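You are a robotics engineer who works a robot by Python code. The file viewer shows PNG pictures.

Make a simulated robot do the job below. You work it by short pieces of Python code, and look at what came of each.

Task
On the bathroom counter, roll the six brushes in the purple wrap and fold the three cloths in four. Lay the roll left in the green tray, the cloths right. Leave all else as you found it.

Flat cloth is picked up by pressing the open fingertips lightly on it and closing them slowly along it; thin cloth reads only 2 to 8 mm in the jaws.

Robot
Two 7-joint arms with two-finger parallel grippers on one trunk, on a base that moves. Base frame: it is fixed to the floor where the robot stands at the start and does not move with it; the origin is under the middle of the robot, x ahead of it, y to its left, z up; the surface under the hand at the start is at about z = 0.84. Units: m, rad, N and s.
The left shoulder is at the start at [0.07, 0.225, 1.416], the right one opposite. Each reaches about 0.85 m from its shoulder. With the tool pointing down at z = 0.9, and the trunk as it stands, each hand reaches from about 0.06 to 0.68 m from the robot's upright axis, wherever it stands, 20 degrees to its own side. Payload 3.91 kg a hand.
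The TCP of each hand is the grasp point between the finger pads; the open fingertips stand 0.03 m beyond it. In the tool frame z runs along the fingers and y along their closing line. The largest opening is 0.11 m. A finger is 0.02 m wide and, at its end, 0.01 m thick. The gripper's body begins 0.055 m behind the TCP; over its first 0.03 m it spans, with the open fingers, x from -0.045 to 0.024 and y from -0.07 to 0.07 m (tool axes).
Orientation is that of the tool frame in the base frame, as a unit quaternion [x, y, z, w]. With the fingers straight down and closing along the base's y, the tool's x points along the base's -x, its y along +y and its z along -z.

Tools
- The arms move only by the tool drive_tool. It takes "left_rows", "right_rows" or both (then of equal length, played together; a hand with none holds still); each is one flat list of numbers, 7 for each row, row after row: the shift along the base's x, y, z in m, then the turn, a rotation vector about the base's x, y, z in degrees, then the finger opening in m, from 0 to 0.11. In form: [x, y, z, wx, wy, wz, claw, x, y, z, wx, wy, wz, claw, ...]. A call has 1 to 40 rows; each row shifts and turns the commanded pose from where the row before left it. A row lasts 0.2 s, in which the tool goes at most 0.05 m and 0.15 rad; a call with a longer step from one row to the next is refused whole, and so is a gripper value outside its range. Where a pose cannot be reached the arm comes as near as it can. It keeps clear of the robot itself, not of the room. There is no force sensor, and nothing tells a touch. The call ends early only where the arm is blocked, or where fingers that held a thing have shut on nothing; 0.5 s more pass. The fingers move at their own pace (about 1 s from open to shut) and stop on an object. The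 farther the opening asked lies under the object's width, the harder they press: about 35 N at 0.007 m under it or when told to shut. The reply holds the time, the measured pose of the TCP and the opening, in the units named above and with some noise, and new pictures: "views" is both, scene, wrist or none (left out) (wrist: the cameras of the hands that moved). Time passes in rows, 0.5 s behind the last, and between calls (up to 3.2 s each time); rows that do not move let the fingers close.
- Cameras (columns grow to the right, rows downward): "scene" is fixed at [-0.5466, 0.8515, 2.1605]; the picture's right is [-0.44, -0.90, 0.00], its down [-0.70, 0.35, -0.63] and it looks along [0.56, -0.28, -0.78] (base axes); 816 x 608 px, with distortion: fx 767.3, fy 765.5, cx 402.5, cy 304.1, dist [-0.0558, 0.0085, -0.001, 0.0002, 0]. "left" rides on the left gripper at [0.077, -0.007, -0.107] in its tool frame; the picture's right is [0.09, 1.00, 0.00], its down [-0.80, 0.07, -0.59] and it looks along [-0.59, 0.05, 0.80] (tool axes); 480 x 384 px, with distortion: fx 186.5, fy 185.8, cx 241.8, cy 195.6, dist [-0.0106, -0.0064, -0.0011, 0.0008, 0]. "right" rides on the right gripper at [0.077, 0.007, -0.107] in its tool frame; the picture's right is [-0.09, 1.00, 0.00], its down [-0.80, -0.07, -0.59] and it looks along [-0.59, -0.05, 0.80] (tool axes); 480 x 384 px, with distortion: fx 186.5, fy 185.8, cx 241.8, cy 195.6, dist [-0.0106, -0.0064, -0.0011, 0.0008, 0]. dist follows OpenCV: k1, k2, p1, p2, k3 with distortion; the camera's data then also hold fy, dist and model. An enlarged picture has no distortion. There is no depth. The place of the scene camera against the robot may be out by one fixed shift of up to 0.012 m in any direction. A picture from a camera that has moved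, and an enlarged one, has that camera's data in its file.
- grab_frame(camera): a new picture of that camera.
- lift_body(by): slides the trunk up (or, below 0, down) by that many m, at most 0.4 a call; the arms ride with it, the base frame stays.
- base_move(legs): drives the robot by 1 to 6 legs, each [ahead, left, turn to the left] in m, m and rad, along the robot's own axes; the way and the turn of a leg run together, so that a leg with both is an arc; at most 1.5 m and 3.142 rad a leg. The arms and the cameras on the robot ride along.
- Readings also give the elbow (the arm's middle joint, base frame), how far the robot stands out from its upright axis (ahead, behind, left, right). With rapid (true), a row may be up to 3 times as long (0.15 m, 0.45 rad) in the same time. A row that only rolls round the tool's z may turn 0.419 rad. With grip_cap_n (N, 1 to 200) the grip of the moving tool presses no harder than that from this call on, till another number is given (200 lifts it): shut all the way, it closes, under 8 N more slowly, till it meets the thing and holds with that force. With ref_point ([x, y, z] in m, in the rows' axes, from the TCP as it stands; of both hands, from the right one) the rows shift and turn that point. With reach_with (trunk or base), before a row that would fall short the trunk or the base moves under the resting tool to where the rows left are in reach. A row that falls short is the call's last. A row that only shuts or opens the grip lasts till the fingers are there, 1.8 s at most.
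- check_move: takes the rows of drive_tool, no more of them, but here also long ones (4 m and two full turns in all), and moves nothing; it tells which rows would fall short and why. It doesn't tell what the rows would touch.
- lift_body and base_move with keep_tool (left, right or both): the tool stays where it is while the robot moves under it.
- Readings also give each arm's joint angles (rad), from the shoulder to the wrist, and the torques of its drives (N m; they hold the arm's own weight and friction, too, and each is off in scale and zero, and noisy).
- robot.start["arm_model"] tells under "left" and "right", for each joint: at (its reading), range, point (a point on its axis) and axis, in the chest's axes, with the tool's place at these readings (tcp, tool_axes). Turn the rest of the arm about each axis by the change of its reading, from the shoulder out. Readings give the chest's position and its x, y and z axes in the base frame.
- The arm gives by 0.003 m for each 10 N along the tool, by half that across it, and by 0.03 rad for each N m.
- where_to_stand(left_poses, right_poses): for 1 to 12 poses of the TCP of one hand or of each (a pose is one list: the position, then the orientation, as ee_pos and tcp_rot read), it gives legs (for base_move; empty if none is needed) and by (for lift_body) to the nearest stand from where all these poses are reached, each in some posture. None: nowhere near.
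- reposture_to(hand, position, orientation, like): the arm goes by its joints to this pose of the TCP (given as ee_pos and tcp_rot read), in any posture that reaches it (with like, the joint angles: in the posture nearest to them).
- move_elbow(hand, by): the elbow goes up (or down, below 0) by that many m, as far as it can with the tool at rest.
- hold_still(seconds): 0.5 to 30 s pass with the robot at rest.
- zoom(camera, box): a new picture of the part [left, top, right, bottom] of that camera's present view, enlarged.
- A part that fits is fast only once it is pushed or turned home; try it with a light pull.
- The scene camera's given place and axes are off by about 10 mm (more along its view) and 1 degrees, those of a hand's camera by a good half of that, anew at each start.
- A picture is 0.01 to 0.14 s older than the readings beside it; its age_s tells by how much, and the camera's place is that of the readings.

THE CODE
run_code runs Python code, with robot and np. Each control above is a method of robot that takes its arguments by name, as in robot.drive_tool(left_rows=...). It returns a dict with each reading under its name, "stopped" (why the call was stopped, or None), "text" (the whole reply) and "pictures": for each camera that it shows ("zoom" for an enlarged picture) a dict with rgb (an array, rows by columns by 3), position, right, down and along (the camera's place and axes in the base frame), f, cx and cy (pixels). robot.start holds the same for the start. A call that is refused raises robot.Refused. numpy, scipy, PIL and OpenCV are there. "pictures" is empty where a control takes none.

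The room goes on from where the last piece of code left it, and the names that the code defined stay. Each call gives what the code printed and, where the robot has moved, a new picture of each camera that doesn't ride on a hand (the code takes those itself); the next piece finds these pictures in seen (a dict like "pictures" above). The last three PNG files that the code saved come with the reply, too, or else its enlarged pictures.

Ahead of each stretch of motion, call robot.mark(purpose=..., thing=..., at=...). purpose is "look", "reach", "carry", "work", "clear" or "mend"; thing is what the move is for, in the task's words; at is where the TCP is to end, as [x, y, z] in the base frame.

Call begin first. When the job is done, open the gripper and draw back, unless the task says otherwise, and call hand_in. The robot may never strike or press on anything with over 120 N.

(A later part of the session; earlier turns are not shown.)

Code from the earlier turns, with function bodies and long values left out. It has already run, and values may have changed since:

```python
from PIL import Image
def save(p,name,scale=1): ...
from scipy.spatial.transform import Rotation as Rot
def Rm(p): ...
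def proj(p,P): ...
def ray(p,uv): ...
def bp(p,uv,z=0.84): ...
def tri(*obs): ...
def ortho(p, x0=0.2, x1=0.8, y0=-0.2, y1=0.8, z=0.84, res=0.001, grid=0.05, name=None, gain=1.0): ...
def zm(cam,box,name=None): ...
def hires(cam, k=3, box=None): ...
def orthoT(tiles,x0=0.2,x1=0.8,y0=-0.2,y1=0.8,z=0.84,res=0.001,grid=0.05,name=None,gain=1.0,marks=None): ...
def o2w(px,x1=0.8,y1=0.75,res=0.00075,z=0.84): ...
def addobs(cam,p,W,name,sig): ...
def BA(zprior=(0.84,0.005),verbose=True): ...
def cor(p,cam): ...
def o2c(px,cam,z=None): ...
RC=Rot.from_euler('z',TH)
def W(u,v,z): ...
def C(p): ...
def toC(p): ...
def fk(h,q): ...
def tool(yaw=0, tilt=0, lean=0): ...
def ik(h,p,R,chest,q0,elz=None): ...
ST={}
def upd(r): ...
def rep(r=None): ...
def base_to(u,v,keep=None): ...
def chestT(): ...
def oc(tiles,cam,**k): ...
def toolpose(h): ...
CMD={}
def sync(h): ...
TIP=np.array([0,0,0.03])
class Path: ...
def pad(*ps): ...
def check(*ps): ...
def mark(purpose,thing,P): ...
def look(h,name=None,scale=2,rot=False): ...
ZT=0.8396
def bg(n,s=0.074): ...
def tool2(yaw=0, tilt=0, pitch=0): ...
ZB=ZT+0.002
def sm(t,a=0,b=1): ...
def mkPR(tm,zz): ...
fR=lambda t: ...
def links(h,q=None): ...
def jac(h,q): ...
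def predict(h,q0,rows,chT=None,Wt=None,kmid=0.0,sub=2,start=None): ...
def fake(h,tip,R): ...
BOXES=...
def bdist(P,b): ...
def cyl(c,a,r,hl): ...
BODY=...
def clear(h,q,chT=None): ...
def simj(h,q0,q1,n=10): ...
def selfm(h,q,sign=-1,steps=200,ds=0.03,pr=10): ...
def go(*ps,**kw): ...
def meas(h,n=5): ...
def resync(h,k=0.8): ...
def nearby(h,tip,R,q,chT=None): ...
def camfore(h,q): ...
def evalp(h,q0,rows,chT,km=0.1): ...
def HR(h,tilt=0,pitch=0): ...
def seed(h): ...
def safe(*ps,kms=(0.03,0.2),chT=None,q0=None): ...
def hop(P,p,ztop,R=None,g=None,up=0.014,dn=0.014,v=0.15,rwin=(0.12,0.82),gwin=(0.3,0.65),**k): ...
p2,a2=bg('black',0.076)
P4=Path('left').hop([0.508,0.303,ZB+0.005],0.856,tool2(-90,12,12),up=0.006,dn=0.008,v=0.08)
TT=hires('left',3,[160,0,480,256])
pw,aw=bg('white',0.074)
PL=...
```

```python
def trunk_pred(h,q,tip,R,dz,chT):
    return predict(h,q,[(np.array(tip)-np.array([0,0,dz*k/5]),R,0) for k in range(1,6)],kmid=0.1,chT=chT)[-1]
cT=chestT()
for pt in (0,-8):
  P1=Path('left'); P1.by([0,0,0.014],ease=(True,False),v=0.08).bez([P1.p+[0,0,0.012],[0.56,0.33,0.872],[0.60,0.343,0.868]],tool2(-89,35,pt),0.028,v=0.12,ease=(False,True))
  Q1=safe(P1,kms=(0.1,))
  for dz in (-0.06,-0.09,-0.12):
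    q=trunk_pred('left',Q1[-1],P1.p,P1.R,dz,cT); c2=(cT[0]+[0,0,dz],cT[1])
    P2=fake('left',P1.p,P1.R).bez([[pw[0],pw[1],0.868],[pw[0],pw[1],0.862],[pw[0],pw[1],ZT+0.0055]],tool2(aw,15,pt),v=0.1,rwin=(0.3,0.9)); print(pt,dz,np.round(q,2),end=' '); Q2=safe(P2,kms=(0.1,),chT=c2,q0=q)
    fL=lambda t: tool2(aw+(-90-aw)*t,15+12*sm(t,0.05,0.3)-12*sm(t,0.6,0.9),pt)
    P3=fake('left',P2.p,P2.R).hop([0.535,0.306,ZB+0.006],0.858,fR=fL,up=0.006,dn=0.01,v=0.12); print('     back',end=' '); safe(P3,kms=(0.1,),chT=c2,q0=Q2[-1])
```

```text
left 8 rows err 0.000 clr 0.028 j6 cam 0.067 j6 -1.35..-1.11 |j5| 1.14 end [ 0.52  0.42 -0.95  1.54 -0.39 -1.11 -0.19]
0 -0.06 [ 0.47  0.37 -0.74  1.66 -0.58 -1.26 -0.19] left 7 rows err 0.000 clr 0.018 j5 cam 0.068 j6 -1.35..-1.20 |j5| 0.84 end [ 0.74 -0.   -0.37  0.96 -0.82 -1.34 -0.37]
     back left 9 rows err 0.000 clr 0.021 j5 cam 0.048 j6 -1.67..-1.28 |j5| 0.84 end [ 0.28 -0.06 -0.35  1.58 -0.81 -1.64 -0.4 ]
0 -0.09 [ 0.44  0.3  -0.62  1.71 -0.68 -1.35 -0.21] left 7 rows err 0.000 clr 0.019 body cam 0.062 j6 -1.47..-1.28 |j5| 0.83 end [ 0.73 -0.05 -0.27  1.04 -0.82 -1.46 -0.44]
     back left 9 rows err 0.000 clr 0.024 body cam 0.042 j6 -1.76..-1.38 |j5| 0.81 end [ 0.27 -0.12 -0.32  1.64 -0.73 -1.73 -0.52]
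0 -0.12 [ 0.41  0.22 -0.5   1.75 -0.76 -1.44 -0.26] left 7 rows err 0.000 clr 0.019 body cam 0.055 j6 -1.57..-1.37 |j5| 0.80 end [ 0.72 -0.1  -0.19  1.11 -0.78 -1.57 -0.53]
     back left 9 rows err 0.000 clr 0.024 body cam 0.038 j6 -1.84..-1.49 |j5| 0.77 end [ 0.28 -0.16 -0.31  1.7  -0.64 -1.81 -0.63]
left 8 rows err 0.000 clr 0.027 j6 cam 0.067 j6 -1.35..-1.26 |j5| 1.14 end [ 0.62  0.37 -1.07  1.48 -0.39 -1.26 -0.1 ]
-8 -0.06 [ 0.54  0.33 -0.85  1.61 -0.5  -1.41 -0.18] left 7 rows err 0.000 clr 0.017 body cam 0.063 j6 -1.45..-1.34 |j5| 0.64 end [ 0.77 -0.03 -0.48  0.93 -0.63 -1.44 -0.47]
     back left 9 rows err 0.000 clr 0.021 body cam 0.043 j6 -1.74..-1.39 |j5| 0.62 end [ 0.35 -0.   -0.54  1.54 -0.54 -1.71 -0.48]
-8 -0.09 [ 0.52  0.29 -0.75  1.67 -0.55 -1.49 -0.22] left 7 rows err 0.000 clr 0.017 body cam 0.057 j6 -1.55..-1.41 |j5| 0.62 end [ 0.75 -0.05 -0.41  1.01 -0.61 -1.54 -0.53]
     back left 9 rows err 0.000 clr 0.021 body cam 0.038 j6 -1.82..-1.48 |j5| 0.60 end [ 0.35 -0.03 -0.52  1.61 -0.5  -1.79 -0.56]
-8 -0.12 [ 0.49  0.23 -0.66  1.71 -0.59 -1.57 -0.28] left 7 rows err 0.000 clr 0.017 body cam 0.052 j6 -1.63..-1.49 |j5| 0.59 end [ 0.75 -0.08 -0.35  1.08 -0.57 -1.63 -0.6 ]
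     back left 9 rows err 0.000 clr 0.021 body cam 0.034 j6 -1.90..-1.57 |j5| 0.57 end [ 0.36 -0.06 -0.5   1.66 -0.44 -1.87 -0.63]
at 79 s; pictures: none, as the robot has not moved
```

```python
P1=Path('left'); P1.by([0,0,0.014],ease=(True,False),v=0.08).bez([P1.p+[0,0,0.012],[0.56,0.33,0.872],[0.60,0.343,0.868]],tool2(-89,35,0),0.028,v=0.12,ease=(False,True),gwin=(0.3,0.8))
check(P1); mark('reach','white brush',P1); go(P1)
Qs=selfm('left',ST['left_joint angles'],pr=8)
cT=chestT()
for i in (0,len(Qs)//2,len(Qs)-1):
  for dz in (-0.04,-0.07):
    q=trunk_pred('left',Qs[i],P1.p,P1.R,dz,cT); c2=(cT[0]+[0,0,dz],cT[1])
    P2=fake('left',P1.p,P1.R).bez([[pw[0],pw[1],0.868],[pw[0],pw[1],0.862],[pw[0],pw[1],ZT+0.0055]],tool2(aw,15,0),v=0.1,rwin=(0.3,0.9)); print(i,dz,np.round(q,2),end=' '); Q2=safe(P2,kms=(0.1,),chT=c2,q0=q)
    fL=lambda t: tool2(aw+(-90-aw)*t,15+12*sm(t,0.05,0.3)-5*sm(t,0.6,0.9),0)
    P3=fake('left',P2.p,P2.R).hop([0.535,0.306,ZB+0.008],0.858,fR=fL,up=0.006,dn=0.01,v=0.12); print('     back',end=' '); safe(P3,kms=(0.1,),chT=c2,q0=Q2[-1])
```

```text
8 rows: every row is in reach
["left joints allow a turn about the tool's z of: [4.538, -2.793]"]
left tip [0.5998 0.3435 0.8675] err mm [-0.1  0.4 -0.5] deg [ 0.2  0.1 -0. ] g 0.0286 el [0.24 0.61 1.09] q [ 0.52  0.42 -0.96  1.55 -0.38 -1.13 -0.2 ]
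rows 8 chest z 1.3254 clock 81.5 wall 5s 12:56
left clear 0.040 ('j6', 'shelf')
0 [ 0.51  0.42 -0.95  1.55 -0.37 -1.13 -0.22] el [0.239 0.609 1.088] 0.040 ('j6', 'shelf')
8 [ 0.44  0.38 -0.88  1.56 -0.25 -1.15 -0.39] el [0.224 0.599 1.075] 0.040 ('j6', 'shelf')
16 [ 0.38  0.34 -0.82  1.57 -0.12 -1.16 -0.57] el [0.21  0.588 1.064] 0.041 ('j6', 'shelf')
24 [ 0.32  0.29 -0.77  1.57  0.01 -1.17 -0.75] el [0.197 0.575 1.055] 0.043 ('j6', 'shelf')
32 [ 0.27  0.23 -0.72  1.57  0.14 -1.16 -0.93] el [0.185 0.559 1.047] 0.046 ('j6', 'shelf')
40 [ 0.23  0.17 -0.67  1.56  0.27 -1.15 -1.12] el [0.175 0.542 1.04 ] 0.049 ('j6', 'shelf')
48 [ 0.2   0.1  -0.62  1.55  0.39 -1.13 -1.3 ] el [0.165 0.521 1.036] 0.054 ('j6', 'shelf')
56 [ 0.16  0.02 -0.56  1.54  0.5  -1.09 -1.48] el [0.156 0.498 1.033] 0.059 ('body', 'counter')
62 [ 0.14 -0.05 -0.51  1.53  0.58 -1.06 -1.62] el [0.149 0.479 1.032] 0.059 ('body', 'counter')
0 -0.04 [ 0.48  0.39 -0.81  1.63 -0.49 -1.22 -0.21] left 7 rows err 0.000 clr 0.013 j5 cam 0.072 j6 -1.28..-1.15 |j5| 0.80 end [ 0.75  0.01 -0.43  0.92 -0.79 -1.28 -0.37]
     back left 9 rows err 0.000 clr 0.015 j5 cam 0.061 j6 -1.49..-1.22 |j5| 0.79 end [ 0.31  0.14 -0.58  1.63 -0.73 -1.46 -0.25]
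0 -0.07 [ 0.45  0.34 -0.7   1.68 -0.59 -1.29 -0.22] left 7 rows err 0.000 clr 0.019 body cam 0.066 j6 -1.40..-1.23 |j5| 0.81 end [ 0.73 -0.02 -0.33  1.   -0.8  -1.39 -0.42]
     back left 9 rows err 0.000 clr 0.023 body cam 0.054 j6 -1.59..-1.32 |j5| 0.80 end [ 0.27  0.07 -0.49  1.69 -0.73 -1.56 -0.34]
31 -0.04 [ 0.31  0.27 -0.69  1.65 -0.02 -1.26 -0.8 ] left 7 rows err 0.000 clr 0.019 body cam 0.070 j6 -1.38..-1.21 |j5| 0.37 end [ 0.64 -0.06 -0.33  1.02 -0.37 -1.38 -0.83]
     back left 9 rows err 0.000 clr 0.023 body cam 0.061 j6 -1.50..-1.29 |j5| 0.37 end [ 0.25  0.13 -0.61  1.67 -0.35 -1.47 -0.6 ]
31 -0.07 [ 0.31  0.25 -0.64  1.72 -0.05 -1.33 -0.82] left 7 rows err 0.000 clr 0.019 body cam 0.067 j6 -1.47..-1.28 |j5| 0.34 end [ 0.63 -0.08 -0.29  1.1  -0.34 -1.47 -0.88]
     back left 9 rows err 0.000 clr 0.023 body cam 0.056 j6 -1.59..-1.38 |j5| 0.35 end [ 0.24  0.09 -0.56  1.73 -0.33 -1.56 -0.67]
62 -0.04 [ 0.22  0.09 -0.61  1.63  0.46 -1.22 -1.38] left 7 rows err 0.000 clr 0.019 body cam 0.077 j6 -1.40..-1.19 |j5| 0.40 end [ 0.6  -0.12 -0.32  1.05  0.01 -1.4  -1.19]
     back left 9 rows err 0.000 clr 0.023 body cam 0.065 j6 -1.50..-1.31 |j5| 0.05 end [ 0.23  0.12 -0.65  1.68 -0.05 -1.48 -0.86]
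62 -0.07 [ 0.25  0.11 -0.63  1.69  0.49 -1.31 -1.39] left 7 rows err 0.000 clr 0.019 body cam 0.076 j6 -1.48..-1.27 |j5| 0.43 end [ 0.6  -0.12 -0.31  1.12  0.05 -1.48 -1.23]
     back left 9 rows err 0.000 clr 0.023 body cam 0.063 j6 -1.58..-1.38 |j5| 0.04 end [ 0.24  0.11 -0.63  1.74 -0.03 -1.56 -0.9 ]
at 81 s; pictures: scene
```

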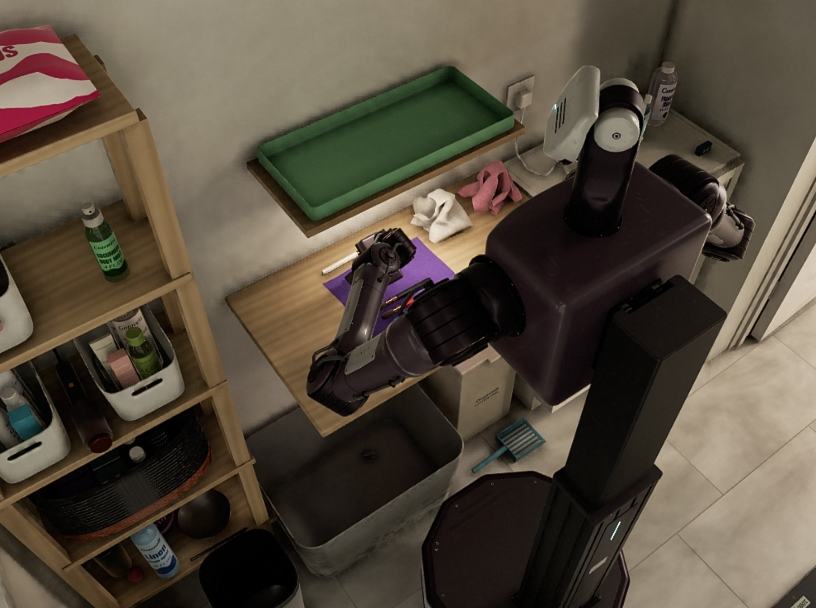

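```python
robot.mark(purpose='reach',thing='white brush',at=list(W(pw[0],pw[1],0.875)))
r=upd(robot.move_elbow(hand='left',by=-0.053)); rep(r); resync('left')
def evalp(h,q0,rows,chT,km=0.1):
    Q=predict(h,q0,rows,kmid=km,chT=chT); ch,Rc=chT; err=0
    for q,(pt,R,g) in zip(Q,rows):
        a,b,_,_=fk(h,q); err=max(err,np.linalg.norm(Rc@a+ch-(pt-R.apply(TIP))),0.1*Rot.from_matrix(Rc@b@R.as_matrix().T).magnitude())
    cl=[clear(h,q,chT,True) for q in Q]
    s=' '.join('%s %.3f(%s,r%d)'%(bn[:4],*min((c[bn][0],c[bn][1],i+1) for i,c in enumerate(cl))) for bn in BOXES if min(c[bn][0] for c in cl)<0.06)
    return Q,'err %.3f %s cam %.3f j6 %.2f..%.2f |j5| %.2f'%(err,s,min(camfore(h,q) for q in Q),min(q[5] for q in Q),max(q[5] for q in Q),max(abs(q[4]) for q in Q))
def clear(h,q,chT=None,allb=False):
    ch,Rc=chT or chestT(); a,b,pts,ax=fk(h,q); P=pts@Rc.T+ch; A=ax@Rc.T; a=Rc@a+ch; b=Rc@b
    ts=np.linspace(0,1,20)[:,None]
    parts={'fore':(P[3]+(P[4]-P[3])*ts,0.047),'upper':(P[2]+(P[3]-P[2])*ts,0.06),'j5':(cyl(P[4],A[4],0.04,0.048),0),'j6':(cyl(P[5],A[5],0.04,0.048),0),'j7':(P[6][None],0.04),'body':(BODY@b.T+a,0)}
    out={bn:min((bdist(X,bx).min()-r,n) for n,(X,r) in parts.items()) for bn,bx in BOXES.items()}
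    if allb: return out
    return min((v[0],v[1],bn) for bn,v in out.items())
cT=chestT()
for dz in (0,-0.03):
    q=trunk_pred('left',ST['left_joint angles'],P1.p,P1.R,dz,cT); c2=(cT[0]+[0,0,dz],cT[1])
    P2=Path('left').bez([[pw[0],pw[1],0.868],[pw[0],pw[1],0.862],[pw[0],pw[1],ZT+0.0055]],tool2(aw,15,0),v=0.1,rwin=(0.3,0.9)); Q2=safe(P2,kms=(0.1,),chT=c2,q0=q)
    fL=lambda t: tool2(aw+(-90-aw)*t,15+12*sm(t,0.05,0.3)-8*sm(t,0.6,0.9),0)
    P3=fake('left',P2.p,P2.R).hop([0.535,0.306,ZB+0.008],0.858,fR=fL,up=0.006,dn=0.01,v=0.12); print('     back',end=' '); safe(P3,kms=(0.1,),chT=c2,q0=Q2[-1])
TT=hires('left',3,[160,0,480,256]); oc(TT,'left',name='a.png',x0=0.5,x1=0.78,y0=0.22,y1=0.48,res=0.0004,z=ZT+0.0065,grid=0.02);
```

```text
left p [0.5828 0.3428 0.8926] z [ 0.572 -0.    -0.82 ] y [0.82 0.02 0.57] g 0.0286 el [0.174 0.543 1.039] q [ 0.23  0.16 -0.66  1.56  0.27 -1.15 -1.13]
right p [0.3658 0.1377 0.9328] z [ 0.263  0.351 -0.899] y [-0.96  0.   -0.28] g 0.0385 el [ 0.088 -0.153  1.11 ] q [-0.08  0.8  -0.33  2.22 -1.23 -0.7   0.38]
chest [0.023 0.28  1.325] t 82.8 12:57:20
left 7 rows err 0.000 shel 0.026(j5,r6) wall 0.019(body,r7) coun 0.056(body,r3) cam 0.076 j6 -1.28..-1.11 |j5| 0.28 end [ 0.64 -0.06 -0.37  0.91 -0.28 -1.27 -0.89]
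     back left 9 rows err 0.000 shel 0.026(j5,r1) wall 0.023(body,r1) coun 0.060(body,r3) cam 0.065 j6 -1.44..-1.19 |j5| 0.30 end [ 0.25  0.11 -0.61  1.55 -0.3  -1.41 -0.65]
left 7 rows err 0.000 shel 0.034(j5,r6) wall 0.019(body,r7) coun 0.056(body,r3) cam 0.073 j6 -1.37..-1.18 |j5| 0.26 end [ 0.62 -0.07 -0.33  1.   -0.26 -1.36 -0.93]
     back left 9 rows err 0.000 shel 0.030(j6,r8) wall 0.023(body,r1) coun 0.060(body,r3) cam 0.061 j6 -1.52..-1.27 |j5| 0.29 end [ 0.24  0.08 -0.56  1.62 -0.29 -1.49 -0.7 ]
at 83 s; pictures: scene, a.png
```

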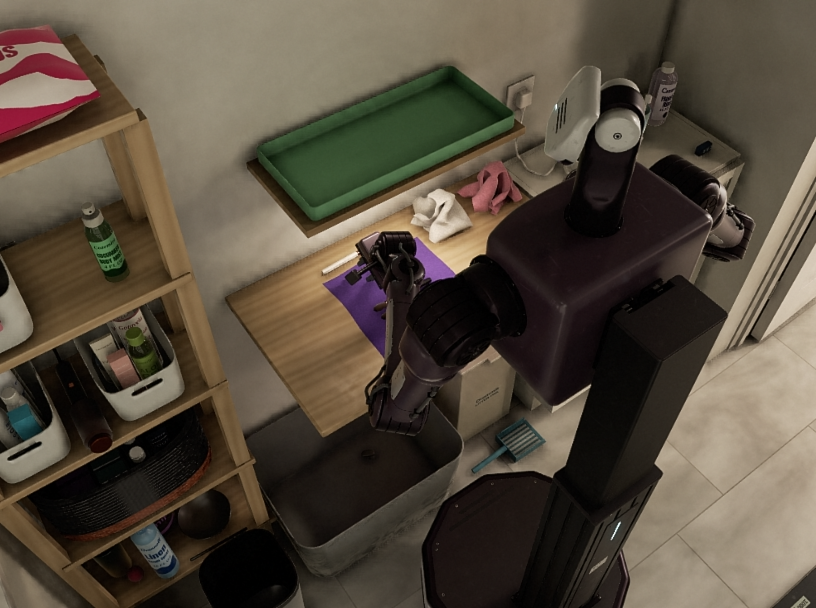

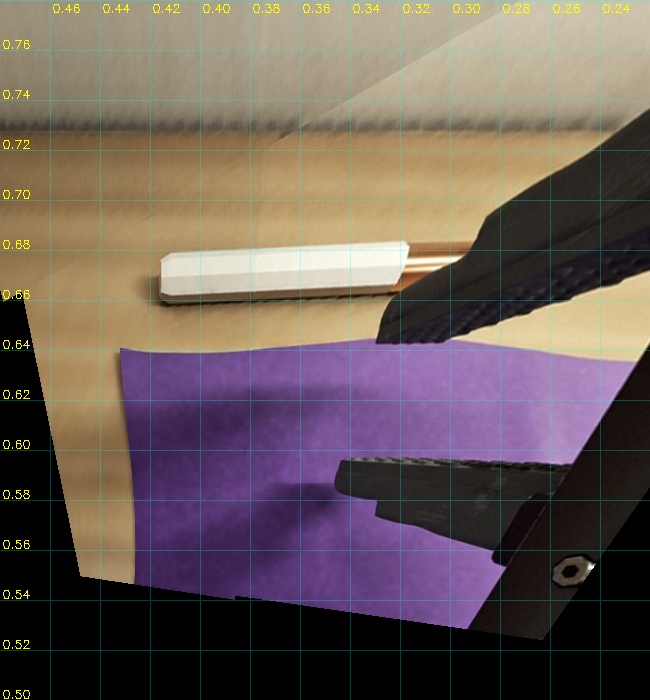

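```python
pw=np.array([0.6718,0.343])
P2=Path('left').bez([[pw[0],pw[1],0.868],[pw[0],pw[1],0.864],[pw[0],pw[1],ZT+0.0062]],tool2(aw,14,0),0.026,v=0.07,rwin=(0.3,0.9),w=0.1); safe(P2,kms=(0.1,)); check(P2)
mark('reach','white brush',P2); go(P2)
zm('left',[120,60,360,252],'a.png');
```

```text
left 9 rows err 0.000 shel 0.026(j5,r8) wall 0.016(body,r9) coun 0.057(body,r4) cam 0.076 j6 -1.30..-1.10 |j5| 0.22 end [ 0.65 -0.08 -0.34  0.88 -0.22 -1.28 -0.96]
9 rows: every row is in reach
["left joints allow a turn about the tool's z of: [4.189, -0.698]"]
left tip [0.6722 0.3434 0.8466] err mm [0.4 0.4 0.8] deg [ 0.  -0.1  0.1] g 0.0253 el [0.28 0.46 1.09] q [ 0.61 -0.12 -0.32  0.92 -0.   -1.31 -1.17]
rows 9 chest z 1.325 clock 85.1 wall 5s 12:57
left clear 0.018 ('body', 'wall')
at 85 s; pictures: scene, a.png
```

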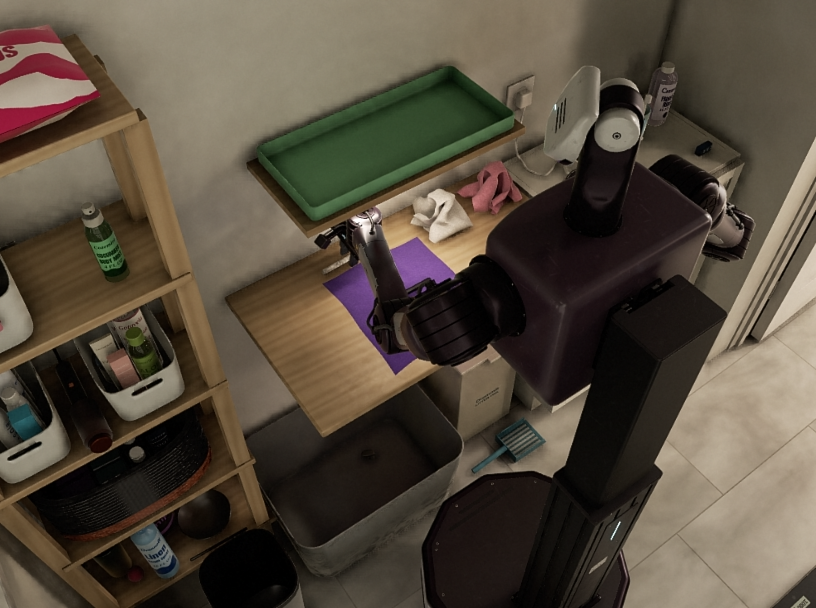

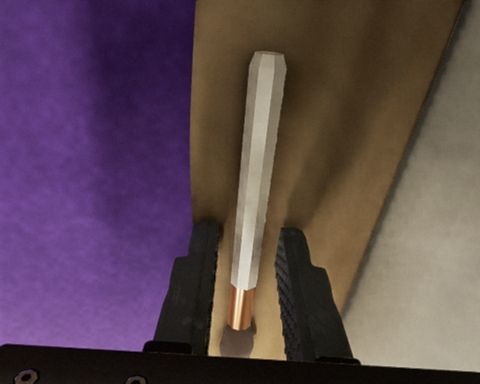

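```python
PL=Path('left').by([-0.001,0,-0.0024],g=0.016,n=2).grip(0.0); mark('reach','white brush',PL); go(PL)
zm('left',[120,60,360,252],'a.png')
fL=lambda t: tool2(aw+(-90-aw)*t,14+10*sm(t,0.05,0.3)-9*sm(t,0.6,0.9),0)
P3=Path('left').hop([0.5345,0.307,ZB+0.0055],0.858,fR=fL,up=0.006,dn=0.01,v=0.12); safe(P3); check(P3)
```

```text
["left joints allow a turn about the tool's z of: [4.189, -0.698]"]
left tip [0.6708 0.3433 0.8447] err mm [0.1 0.3 1.3] deg [ 0.1  0.1 -0. ] g 0.0143 el [0.28 0.46 1.09] q [ 0.61 -0.12 -0.32  0.92 -0.   -1.3  -1.17]
rows 3 chest z 1.325 clock 86.3 wall 7s 12:58
left clear 0.019 ('body', 'wall')
left 9 rows err 0.000 shel 0.033(j6,r8) wall 0.021(body,r1) cam 0.070 j6 -1.49..-1.23 |j5| 0.10 end [ 0.22  0.02 -0.56  1.51  0.04 -1.47 -1.04]
left 9 rows err 0.000 shel 0.031(j6,r8) wall 0.021(body,r1) cam 0.064 j6 -1.49..-1.23 |j5| 0.28 end [ 0.24  0.04 -0.53  1.51 -0.28 -1.46 -0.76]
9 rows: every row is in reach
at 86 s; pictures: scene, a.png
```

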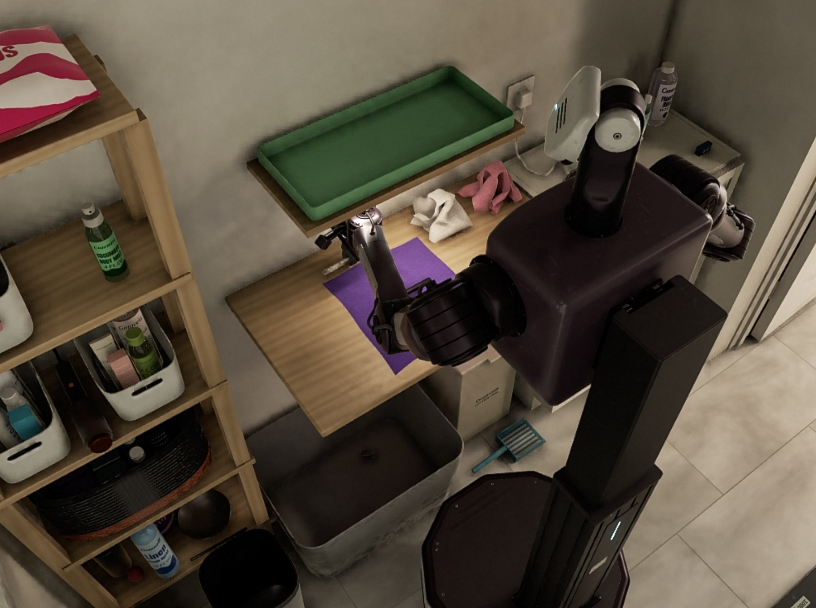

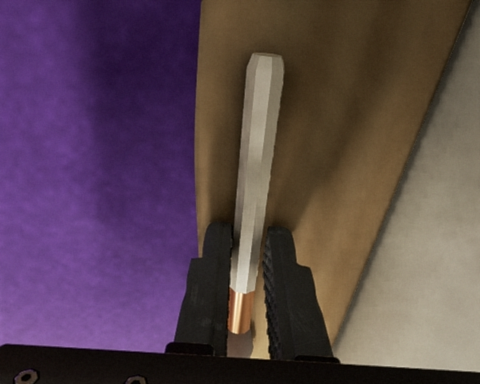

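```python
P3=Path('left').hold(1).hop([0.536,0.307,ZB+0.0048],0.858,fR=fL,up=0.006,dn=0.01,v=0.11)
mark('carry','white brush',P3); go(P3)
zm('left',[120,60,360,252],'a.png');
```

```text
["left joints allow a turn about the tool's z of: [4.538, -1.396]"]
left tip [0.5354 0.3074 0.847 ] err mm [-0.6  0.2  0.6] deg [ 0.2 -0.   0.1] g 0.0125 el [0.17 0.5  1.04] q [ 0.22  0.02 -0.6   1.52  0.16 -1.47 -1.13]
rows 10 chest z 1.3252 clock 88.9 wall 12s 12:58
left clear 0.042 ('j6', 'shelf')
at 89 s; pictures: scene, a.png
```

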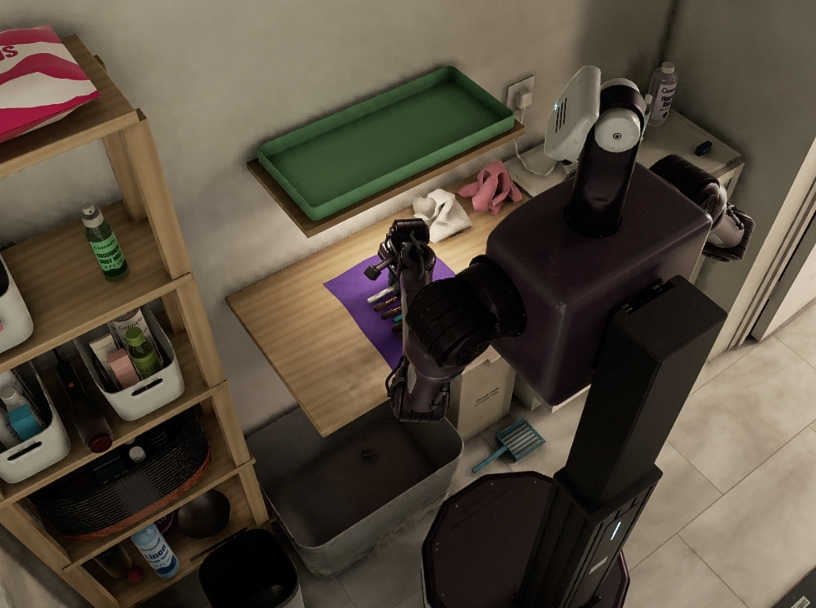

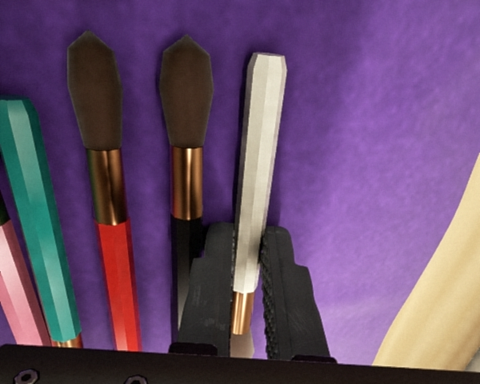

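```python
PL=Path('left').grip(0.018); mark('clear','white brush',PL); go(PL,quiet=True)
PL=Path('left'); PL.by([-0.002,0,0.014],ease=(True,False),v=0.07).bez([PL.p+[-0.003,0,0.012],[0.42,0.36,0.88],[0.364,0.38,0.875]],HR('left',18),0.035,v=0.16,ease=(False,True),gwin=(0.3,0.8))
safe(PL,kms=(0.1,)); mark('reach','purple wrap, near edge',PL); go(PL)
r=upd(robot.lift_body(by=0.095,keep_tool='left')); print(r['text'].split('\n')[-1]); rep(r); print(resync('left'))
ch,Rc=chestT(); q0=np.array(ST['right_joint angles'])
Rb=HR('right',15); tipb=np.array([0.362,0.228,0.90])
q1,e1,e2,pts=ik('right',tipb-Rb.apply(TIP),Rb,ch,np.array([-0.2,0.1,-0.5,1.8,0.2,-1.3,-1.2]),None); print(q1,e1,e2,pts[3],camfore('right',q1))
simj('right',q0,q1)
TT=hires('left',3,[0,0,480,256]); oc(TT,'left',name='a.png',x0=0.30,x1=0.68,y0=0.16,y1=0.48,res=0.0004,z=ZB+0.006,grid=0.02);
```

```text
["left joints allow a turn about the tool's z of: [4.538, -1.396]"]
left 9 rows err 0.000 shel 0.028(j6,r3) cam 0.066 j6 -1.55..-1.47 |j5| 0.13 end [-0.24  0.49 -0.66  2.2   0.07 -1.47 -0.83]
["left joints allow a turn about the tool's z of: [3.316, -4.712]"]
left tip [0.364  0.3806 0.8754] err mm [-0.1  0.6  0.4] deg [-0.  -0.1  0.2] g 0.0354 el [0.05 0.64 1.06] q [-0.21  0.52 -0.74  2.2   0.25 -1.48 -0.93]
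rows 9 chest z 1.3252 clock 92.0 wall 5s 12:59
left clear 0.106 ('body', 'counter')
chest axes: [[0.9907, 0.1364, -0.002], [-0.1364, 0.9907, 0.0005], [0.002, -0.0002, 1.0]]
left p [0.3553 0.3804 0.9026] z [ 0.311  0.001 -0.95 ] y [0.95 0.   0.31] g 0.0354 el [0.04  0.625 1.148] q [-0.24  0.45 -0.75  1.92  0.27 -1.22 -0.97]
right p [0.3663 0.1387 1.027 ] z [ 0.259  0.35  -0.9  ] y [-0.96 -0.   -0.28] g 0.0385 el [ 0.089 -0.152  1.204] q [-0.07  0.79 -0.33  2.21 -1.23 -0.7   0.38]
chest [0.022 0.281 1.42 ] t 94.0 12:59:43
[ 0.6  0.4 -0.9]
[-0.10427336  0.36779325 -0.9012505   1.90605654  0.40255353 -1.38691264 -1.01636307] 1.5917464143784556e-07 0.00011613493614217606 [ 0.07146582 -0.03951403  1.13412754] 0.0738619205310308
0.0 tip [0.371 0.146 1.   ] z [ 0.26  0.35 -0.9 ] el [ 0.09 -0.16  1.2 ] j5 [0.32 0.01 1.24] clear 0.094 ('body', 'shelf')
0.1 tip [0.39  0.166 0.995] z [ 0.33  0.36 -0.87] el [ 0.09 -0.15  1.19] j5 [0.32 0.02 1.22] clear 0.085 ('body', 'shelf')
0.2 tip [0.407 0.181 0.989] z [ 0.39  0.35 -0.85] el [ 0.09 -0.14  1.18] j5 [0.31 0.04 1.2 ] clear 0.079 ('body', 'shelf')
0.3 tip [0.419 0.192 0.981] z [ 0.43  0.32 -0.84] el [ 0.08 -0.12  1.18] j5 [0.31 0.05 1.19] clear 0.075 ('body', 'shelf')
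0.4 tip [0.427 0.2   0.972] z [ 0.46  0.28 -0.84] el [ 0.08 -0.11  1.17] j5 [0.3  0.07 1.17] clear 0.074 ('body', 'shelf')
0.5 tip [0.43  0.205 0.962] z [ 0.47  0.23 -0.85] el [ 0.08 -0.1   1.16] j5 [0.29 0.09 1.16] clear 0.078 ('body', 'shelf')
0.6 tip [0.427 0.208 0.949] z [ 0.47  0.18 -0.87] el [ 0.08 -0.09  1.15] j5 [0.29 0.11 1.14] clear 0.084 ('body', 'shelf')
0.7 tip [0.419 0.211 0.936] z [ 0.44  0.12 -0.89] el [ 0.08 -0.08  1.15] j5 [0.28 0.13 1.13] clear 0.093 ('body', 'shelf')
0.8 tip [0.404 0.215 0.923] z [ 0.39  0.07 -0.92] el [ 0.07 -0.07  1.14] j5 [0.26 0.15 1.12] clear 0.107 ('body', 'shelf')
0.9 tip [0.385 0.22  0.911] z [ 0.33  0.03 -0.94] el [ 0.07 -0.05  1.14] j5 [0.25 0.17 1.12] clear 0.123 ('body', 'shelf')
1.0 tip [0.361 0.226 0.899] z [ 0.26 -0.   -0.97] el [ 0.07 -0.04  1.13] j5 [0.24 0.19 1.11] clear 0.131 ('body', 'counter')
at 94 s; pictures: scene, a.png
```

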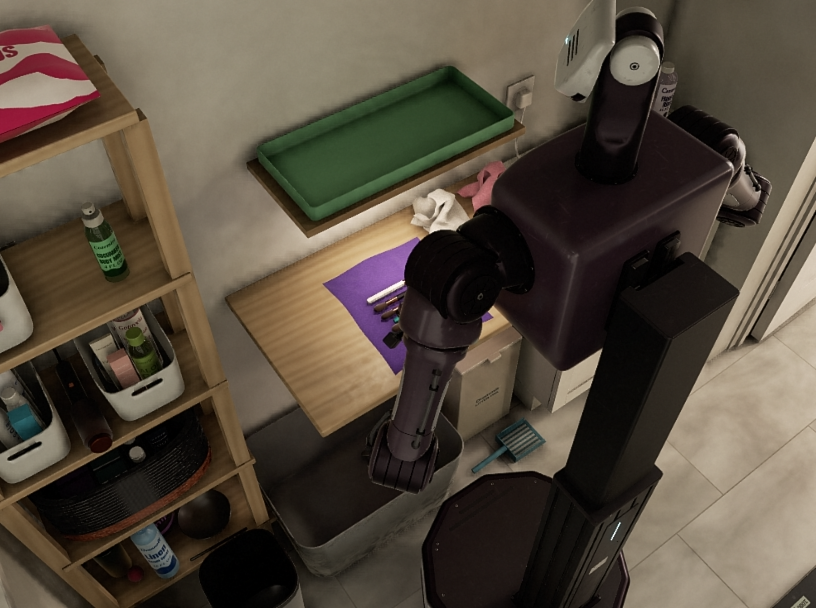

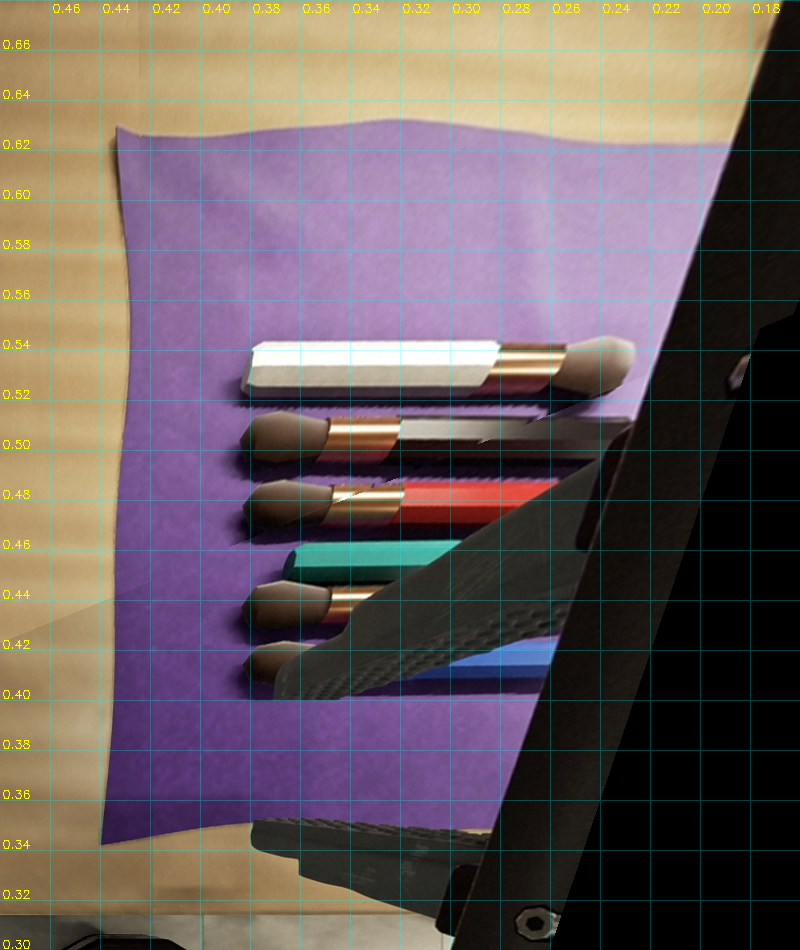

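```python
robot.mark(purpose='reach',thing='purple wrap, near edge',at=list(W(*(tipb-Rb.apply(TIP)))))
r=upd(robot.reposture_to(hand='right',position=list(W(*(tipb-Rb.apply(TIP)))),orientation=list((RC*Rb).as_quat()),like=list(q1))); rep(r); sync('right')
VH={'left':0.38,'right':0.23}; UE={'left':0.349,'right':0.3445}
Ps=[Path(h).bez([[UE[h]+0.0145,VH[h],0.865],[UE[h]+0.0145,VH[h],ZT+0.004]],HR(h,0),0.035,v=0.1,rwin=(0,0.7),gwin=(0,0.4)).by([0,0,-0.0045],n=2) for h in ('left','right')]
safe(*Ps); check(*Ps)
TT=hires('right',3,[0,0,480,256]); oc(TT,'right',name='a.png',x0=0.30,x1=0.68,y0=0.12,y1=0.44,res=0.0004,z=ZB,grid=0.02);
```

```text
left p [0.3547 0.3807 0.9036] z [ 0.311  0.001 -0.95 ] y [0.95 0.   0.31] g 0.0354 el [0.04  0.626 1.149] q [-0.24  0.45 -0.75  1.92  0.27 -1.22 -0.97]
right p [0.3541 0.2286 0.9289] z [ 0.26   0.002 -0.966] y [-0.97  0.   -0.26] g 0.0385 el [ 0.07  -0.041  1.137] q [-0.1   0.39 -0.9   1.92  0.33 -1.38 -0.95]
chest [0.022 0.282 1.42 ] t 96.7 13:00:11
left 7 rows err 0.000  cam 0.073 j6 -1.47..-1.25 |j5| 0.17 end [-0.22  0.1  -0.4   1.69 -0.07 -1.44 -1.08]
left 7 rows err 0.000  cam 0.069 j6 -1.47..-1.26 |j5| 0.29 end [-0.21  0.12 -0.37  1.68 -0.29 -1.44 -0.88]
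right 7 rows err 0.000  cam 0.072 j6 -1.49..-1.40 |j5| 0.28 end [-0.15  0.09 -0.59  1.62  0.09 -1.45 -1.08]
right 7 rows err 0.000  cam 0.068 j6 -1.49..-1.40 |j5| 0.23 end [-0.13  0.11 -0.56  1.62 -0.15 -1.45 -0.86]
7 rows: every row is in reach
at 97 s; pictures: scene, a.png
```

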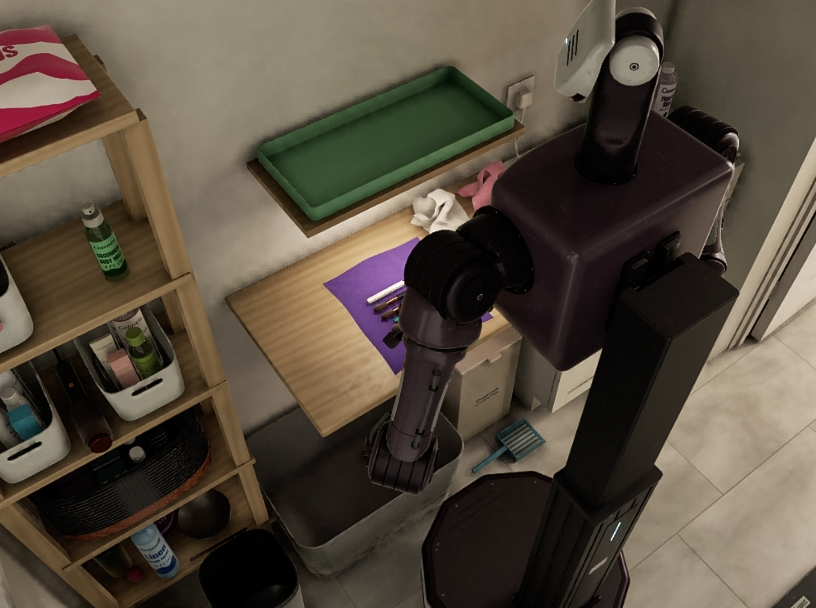

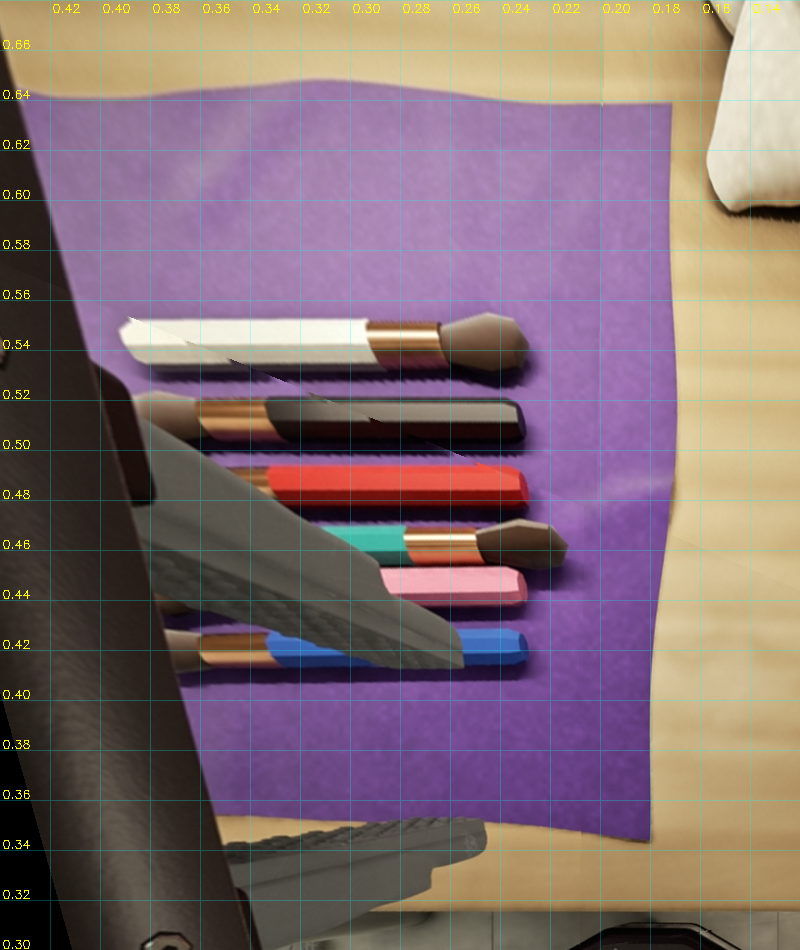

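```python
UE={'left':0.3505,'right':0.3485}
Ps=[Path(h).bez([[UE[h]+0.0145,VH[h],0.865],[UE[h]+0.0145,VH[h],ZT+0.005]],HR(h,0),0.035,v=0.1,n=6,rwin=(0,0.7),gwin=(0,0.4)) for h in ('left','right')]
mark('reach','purple wrap, near edge',Ps[0]); go(*Ps); t0={h:np.array(ST[h+'_joint torques']) for h in VH}
for h in VH: print(resync(h,0.7))
Ps=[Path(h).line(np.r_[Path(h).p[:2],ZT-0.0005],n=2) for h in VH]; go(*Ps)
def force(h,dt):
    a,b,J=jac(h,np.array(ST[h+'_joint angles'])); return np.round(np.linalg.lstsq(J[:3].T,dt,rcond=None)[0],1)
for h in VH: print(h,'F',force(h,np.array(ST[h+'_joint torques'])-t0[h]))
def wr(name='a.png',box=[120,60,360,252],gain=1.3,hands=('left','right')):
    ims=[np.rot90(zm(h,box)['rgb'],1 if h=='left' else -1) for h in hands]; im=np.hstack(ims)
    im=(255*(im/255.)**(1/gain)).astype(np.uint8); Image.fromarray(im).resize((int(im.shape[1]*1.4),int(im.shape[0]*1.4)),Image.LANCZOS).save(name)
wr()
```

```text
["left joints allow a turn about the tool's z of: [4.363, -2.443]", "right joints allow a turn about the tool's z of: [1.92, -4.538]"]
left tip [0.3641 0.381  0.8458] err mm [-0.9  1.   1.2] deg [-0.1  0.1 -0. ] g 0.0354 el [0.04 0.53 1.12] q [-0.23  0.1  -0.41  1.72 -0.01 -1.46 -1.13]
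right tip [0.3628 0.2299 0.8447] err mm [-0.2 -0.   0.1] deg [-0.2  0.   0.1] g 0.0354 el [0.06 0.04 1.12] q [-0.15  0.09 -0.58  1.64  0.14 -1.47 -1.13]
rows 6 chest z 1.4202 clock 98.4 wall 3s 13:00
left clear 0.092 ('body', 'counter')
right clear 0.091 ('body', 'counter')
[-0.9  1.   1.2]
[-0.2 -0.   0.1]
["left joints allow a turn about the tool's z of: [4.363, -2.269]", "right joints allow a turn about the tool's z of: [1.745, -4.538]"]
left tip [0.364  0.3811 0.8411] err mm [-0.4  0.4  2. ] deg [-0.1 -0.  -0. ] g 0.0352 el [0.04 0.53 1.12] q [-0.23  0.1  -0.41  1.7  -0.01 -1.45 -1.13]
right tip [0.3628 0.23   0.8411] err mm [-0.1  0.   2. ] deg [ 0.1 -0.2  0. ] g 0.0352 el [0.06 0.04 1.12] q [-0.15  0.08 -0.58  1.63  0.14 -1.46 -1.13]
rows 2 chest z 1.4205 clock 99.0 wall 3s 13:00
left clear 0.088 ('body', 'counter')
right clear 0.087 ('body', 'counter')
left F [ 0.3 -0.9 -5. ]
right F [ 1.9  1.3 -7. ]
at 99 s; pictures: scene, a.png
```

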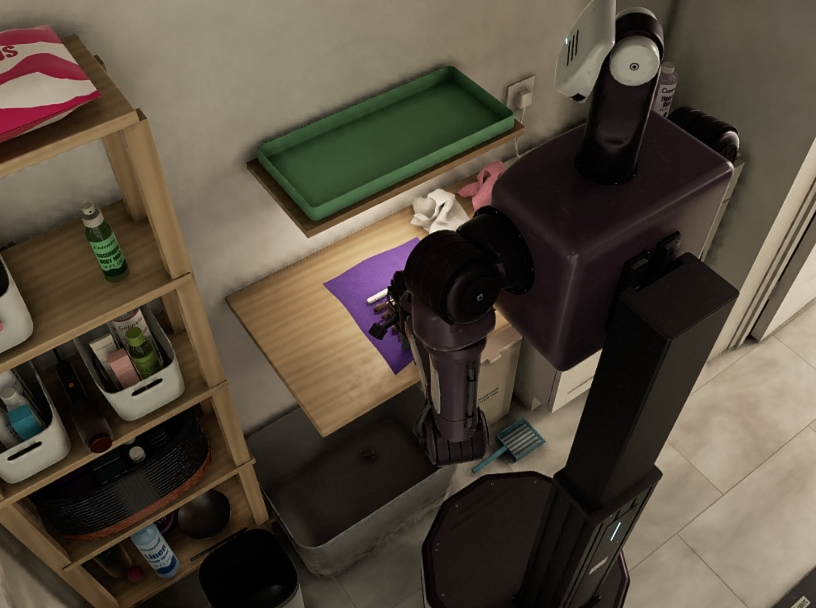

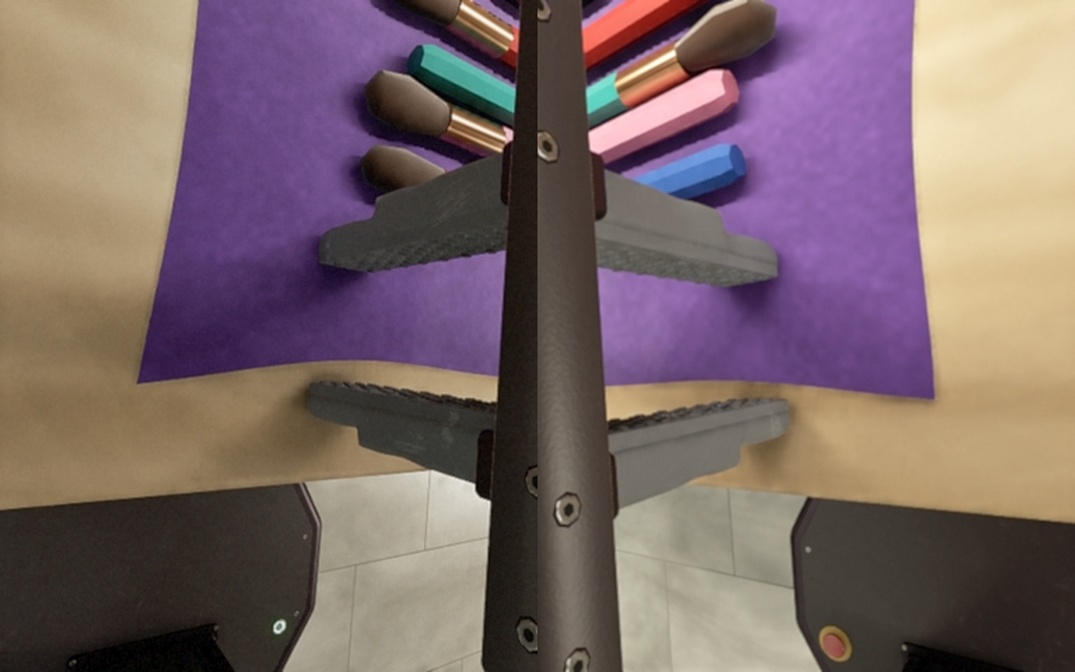

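```python
def slowclose(P,g1=0.0,step=0.005):
    n=max(1,int(np.floor((P.g-g1)/step+1e-6)))
    g0=P.g
    for i in range(n): P._add(P.p+np.array([0,0,1e-5*(-1)**i]),P.R,g0+(g1-g0)*(i+1)/n)
    return P
Ps=[slowclose(Path(h)).hold(2) for h in VH]
mark('reach','purple wrap, near edge',Ps[0]); go(*Ps,grip_cap_n=20)
wr()
```

```text
["left joints allow a turn about the tool's z of: [4.363, -2.269]", "right joints allow a turn about the tool's z of: [1.745, -4.538]"]
left tip [0.3648 0.3806 0.8411] err mm [ 0.3 -0.1  2. ] deg [ 0.  -0.4 -0. ] g 0.002 el [0.04 0.53 1.12] q [-0.23  0.11 -0.42  1.7  -0.01 -1.44 -1.12]
right tip [0.3641 0.2303 0.8411] err mm [1.2 0.2 2. ] deg [ 0.2 -0.  -0.1] g 0.0066 el [0.06 0.05 1.12] q [-0.15  0.08 -0.57  1.63  0.13 -1.46 -1.13]
rows 9 chest z 1.4203 clock 117.1 wall 106s 13:02
left clear 0.087 ('body', 'counter')
right clear 0.087 ('body', 'counter')
at 117 s; pictures: scene, a.png
```

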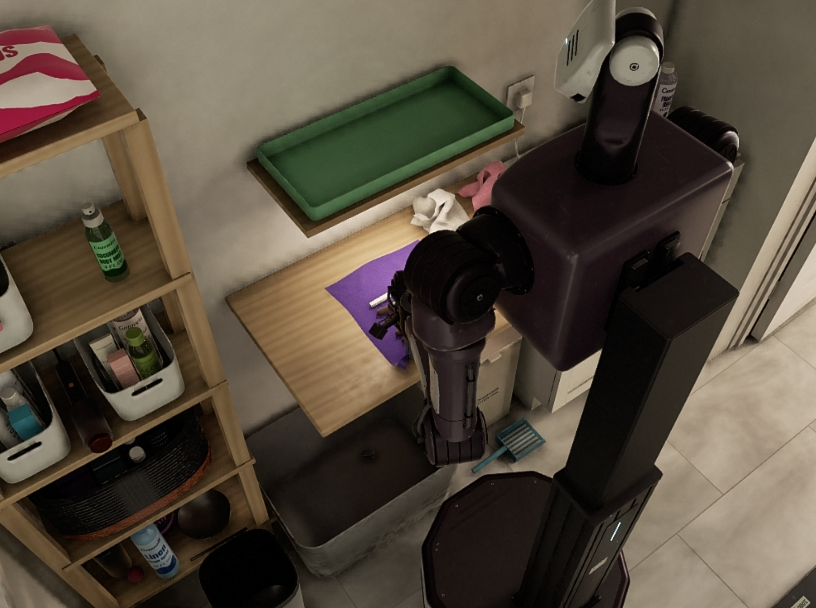

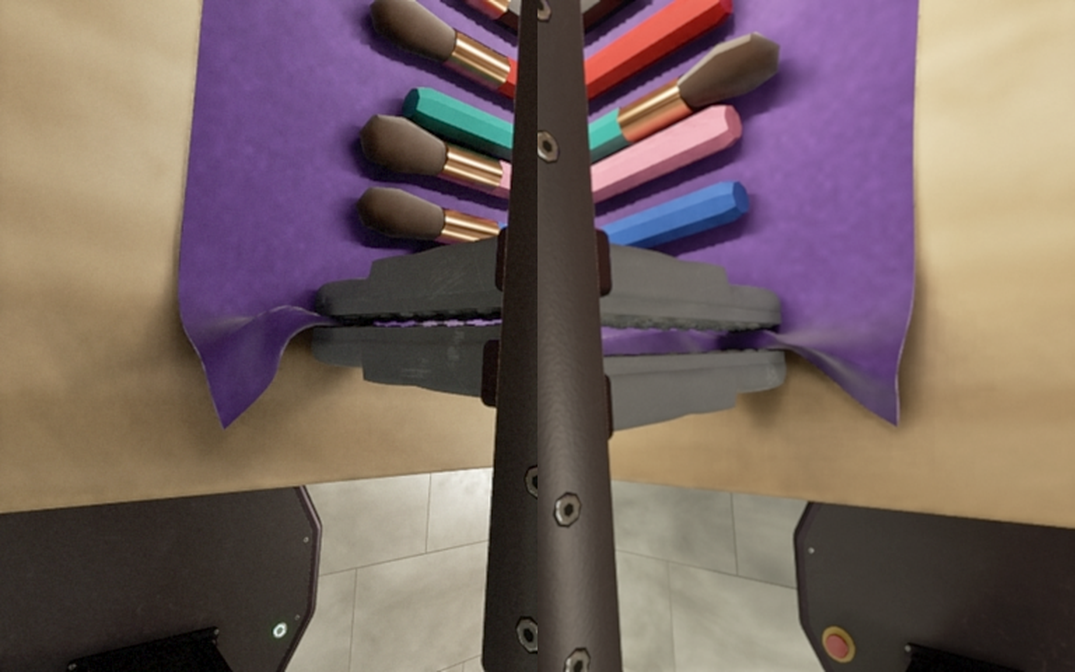

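```python
Ps=[]
for h in VH:
    P=Path(h); p0=P.p.copy(); P.bez([p0+[-0.003,0,0.012],p0+[-0.015,0,0.016],p0+[-0.052,0,0.018]],v=0.05); Ps.append(P)
safe(*Ps,kms=(0.1,)); check(*Ps)
mark('work','purple wrap',Ps[0]); go(*Ps)
wr(box=[100,40,420,296])
```

```text
left 8 rows err 0.000  cam 0.070 j6 -1.47..-1.45 |j5| 0.14 end [-0.36  0.19 -0.44  1.86 -0.14 -1.46 -0.95]
right 8 rows err 0.000  cam 0.067 j6 -1.49..-1.47 |j5| 0.11 end [-0.24  0.19 -0.65  1.79 -0.01 -1.49 -0.9 ]
8 rows: every row is in reach
["left joints allow a turn about the tool's z of: [4.538, -2.793]", "right joints allow a turn about the tool's z of: [2.618, -4.712]"]
left tip [0.312  0.3807 0.8571] err mm [-0.5 -0.  -0. ] deg [ 0.1 -0.1  0.1] g 0.002 el [0.   0.56 1.14] q [-0.36  0.2  -0.49  1.87  0.02 -1.46 -1.06]
right tip [0.3107 0.2293 0.8569] err mm [-0.1 -0.7 -0.2] deg [ 0.2  0.2 -0.1] g 0.0066 el [0.03 0.01 1.13] q [-0.26  0.18 -0.67  1.8   0.17 -1.48 -1.06]
rows 8 chest z 1.4202 clock 119.1 wall 9s 13:03
left clear 0.104 ('body', 'counter')
right clear 0.102 ('body', 'counter')
at 119 s; pictures: scene, a.png
```

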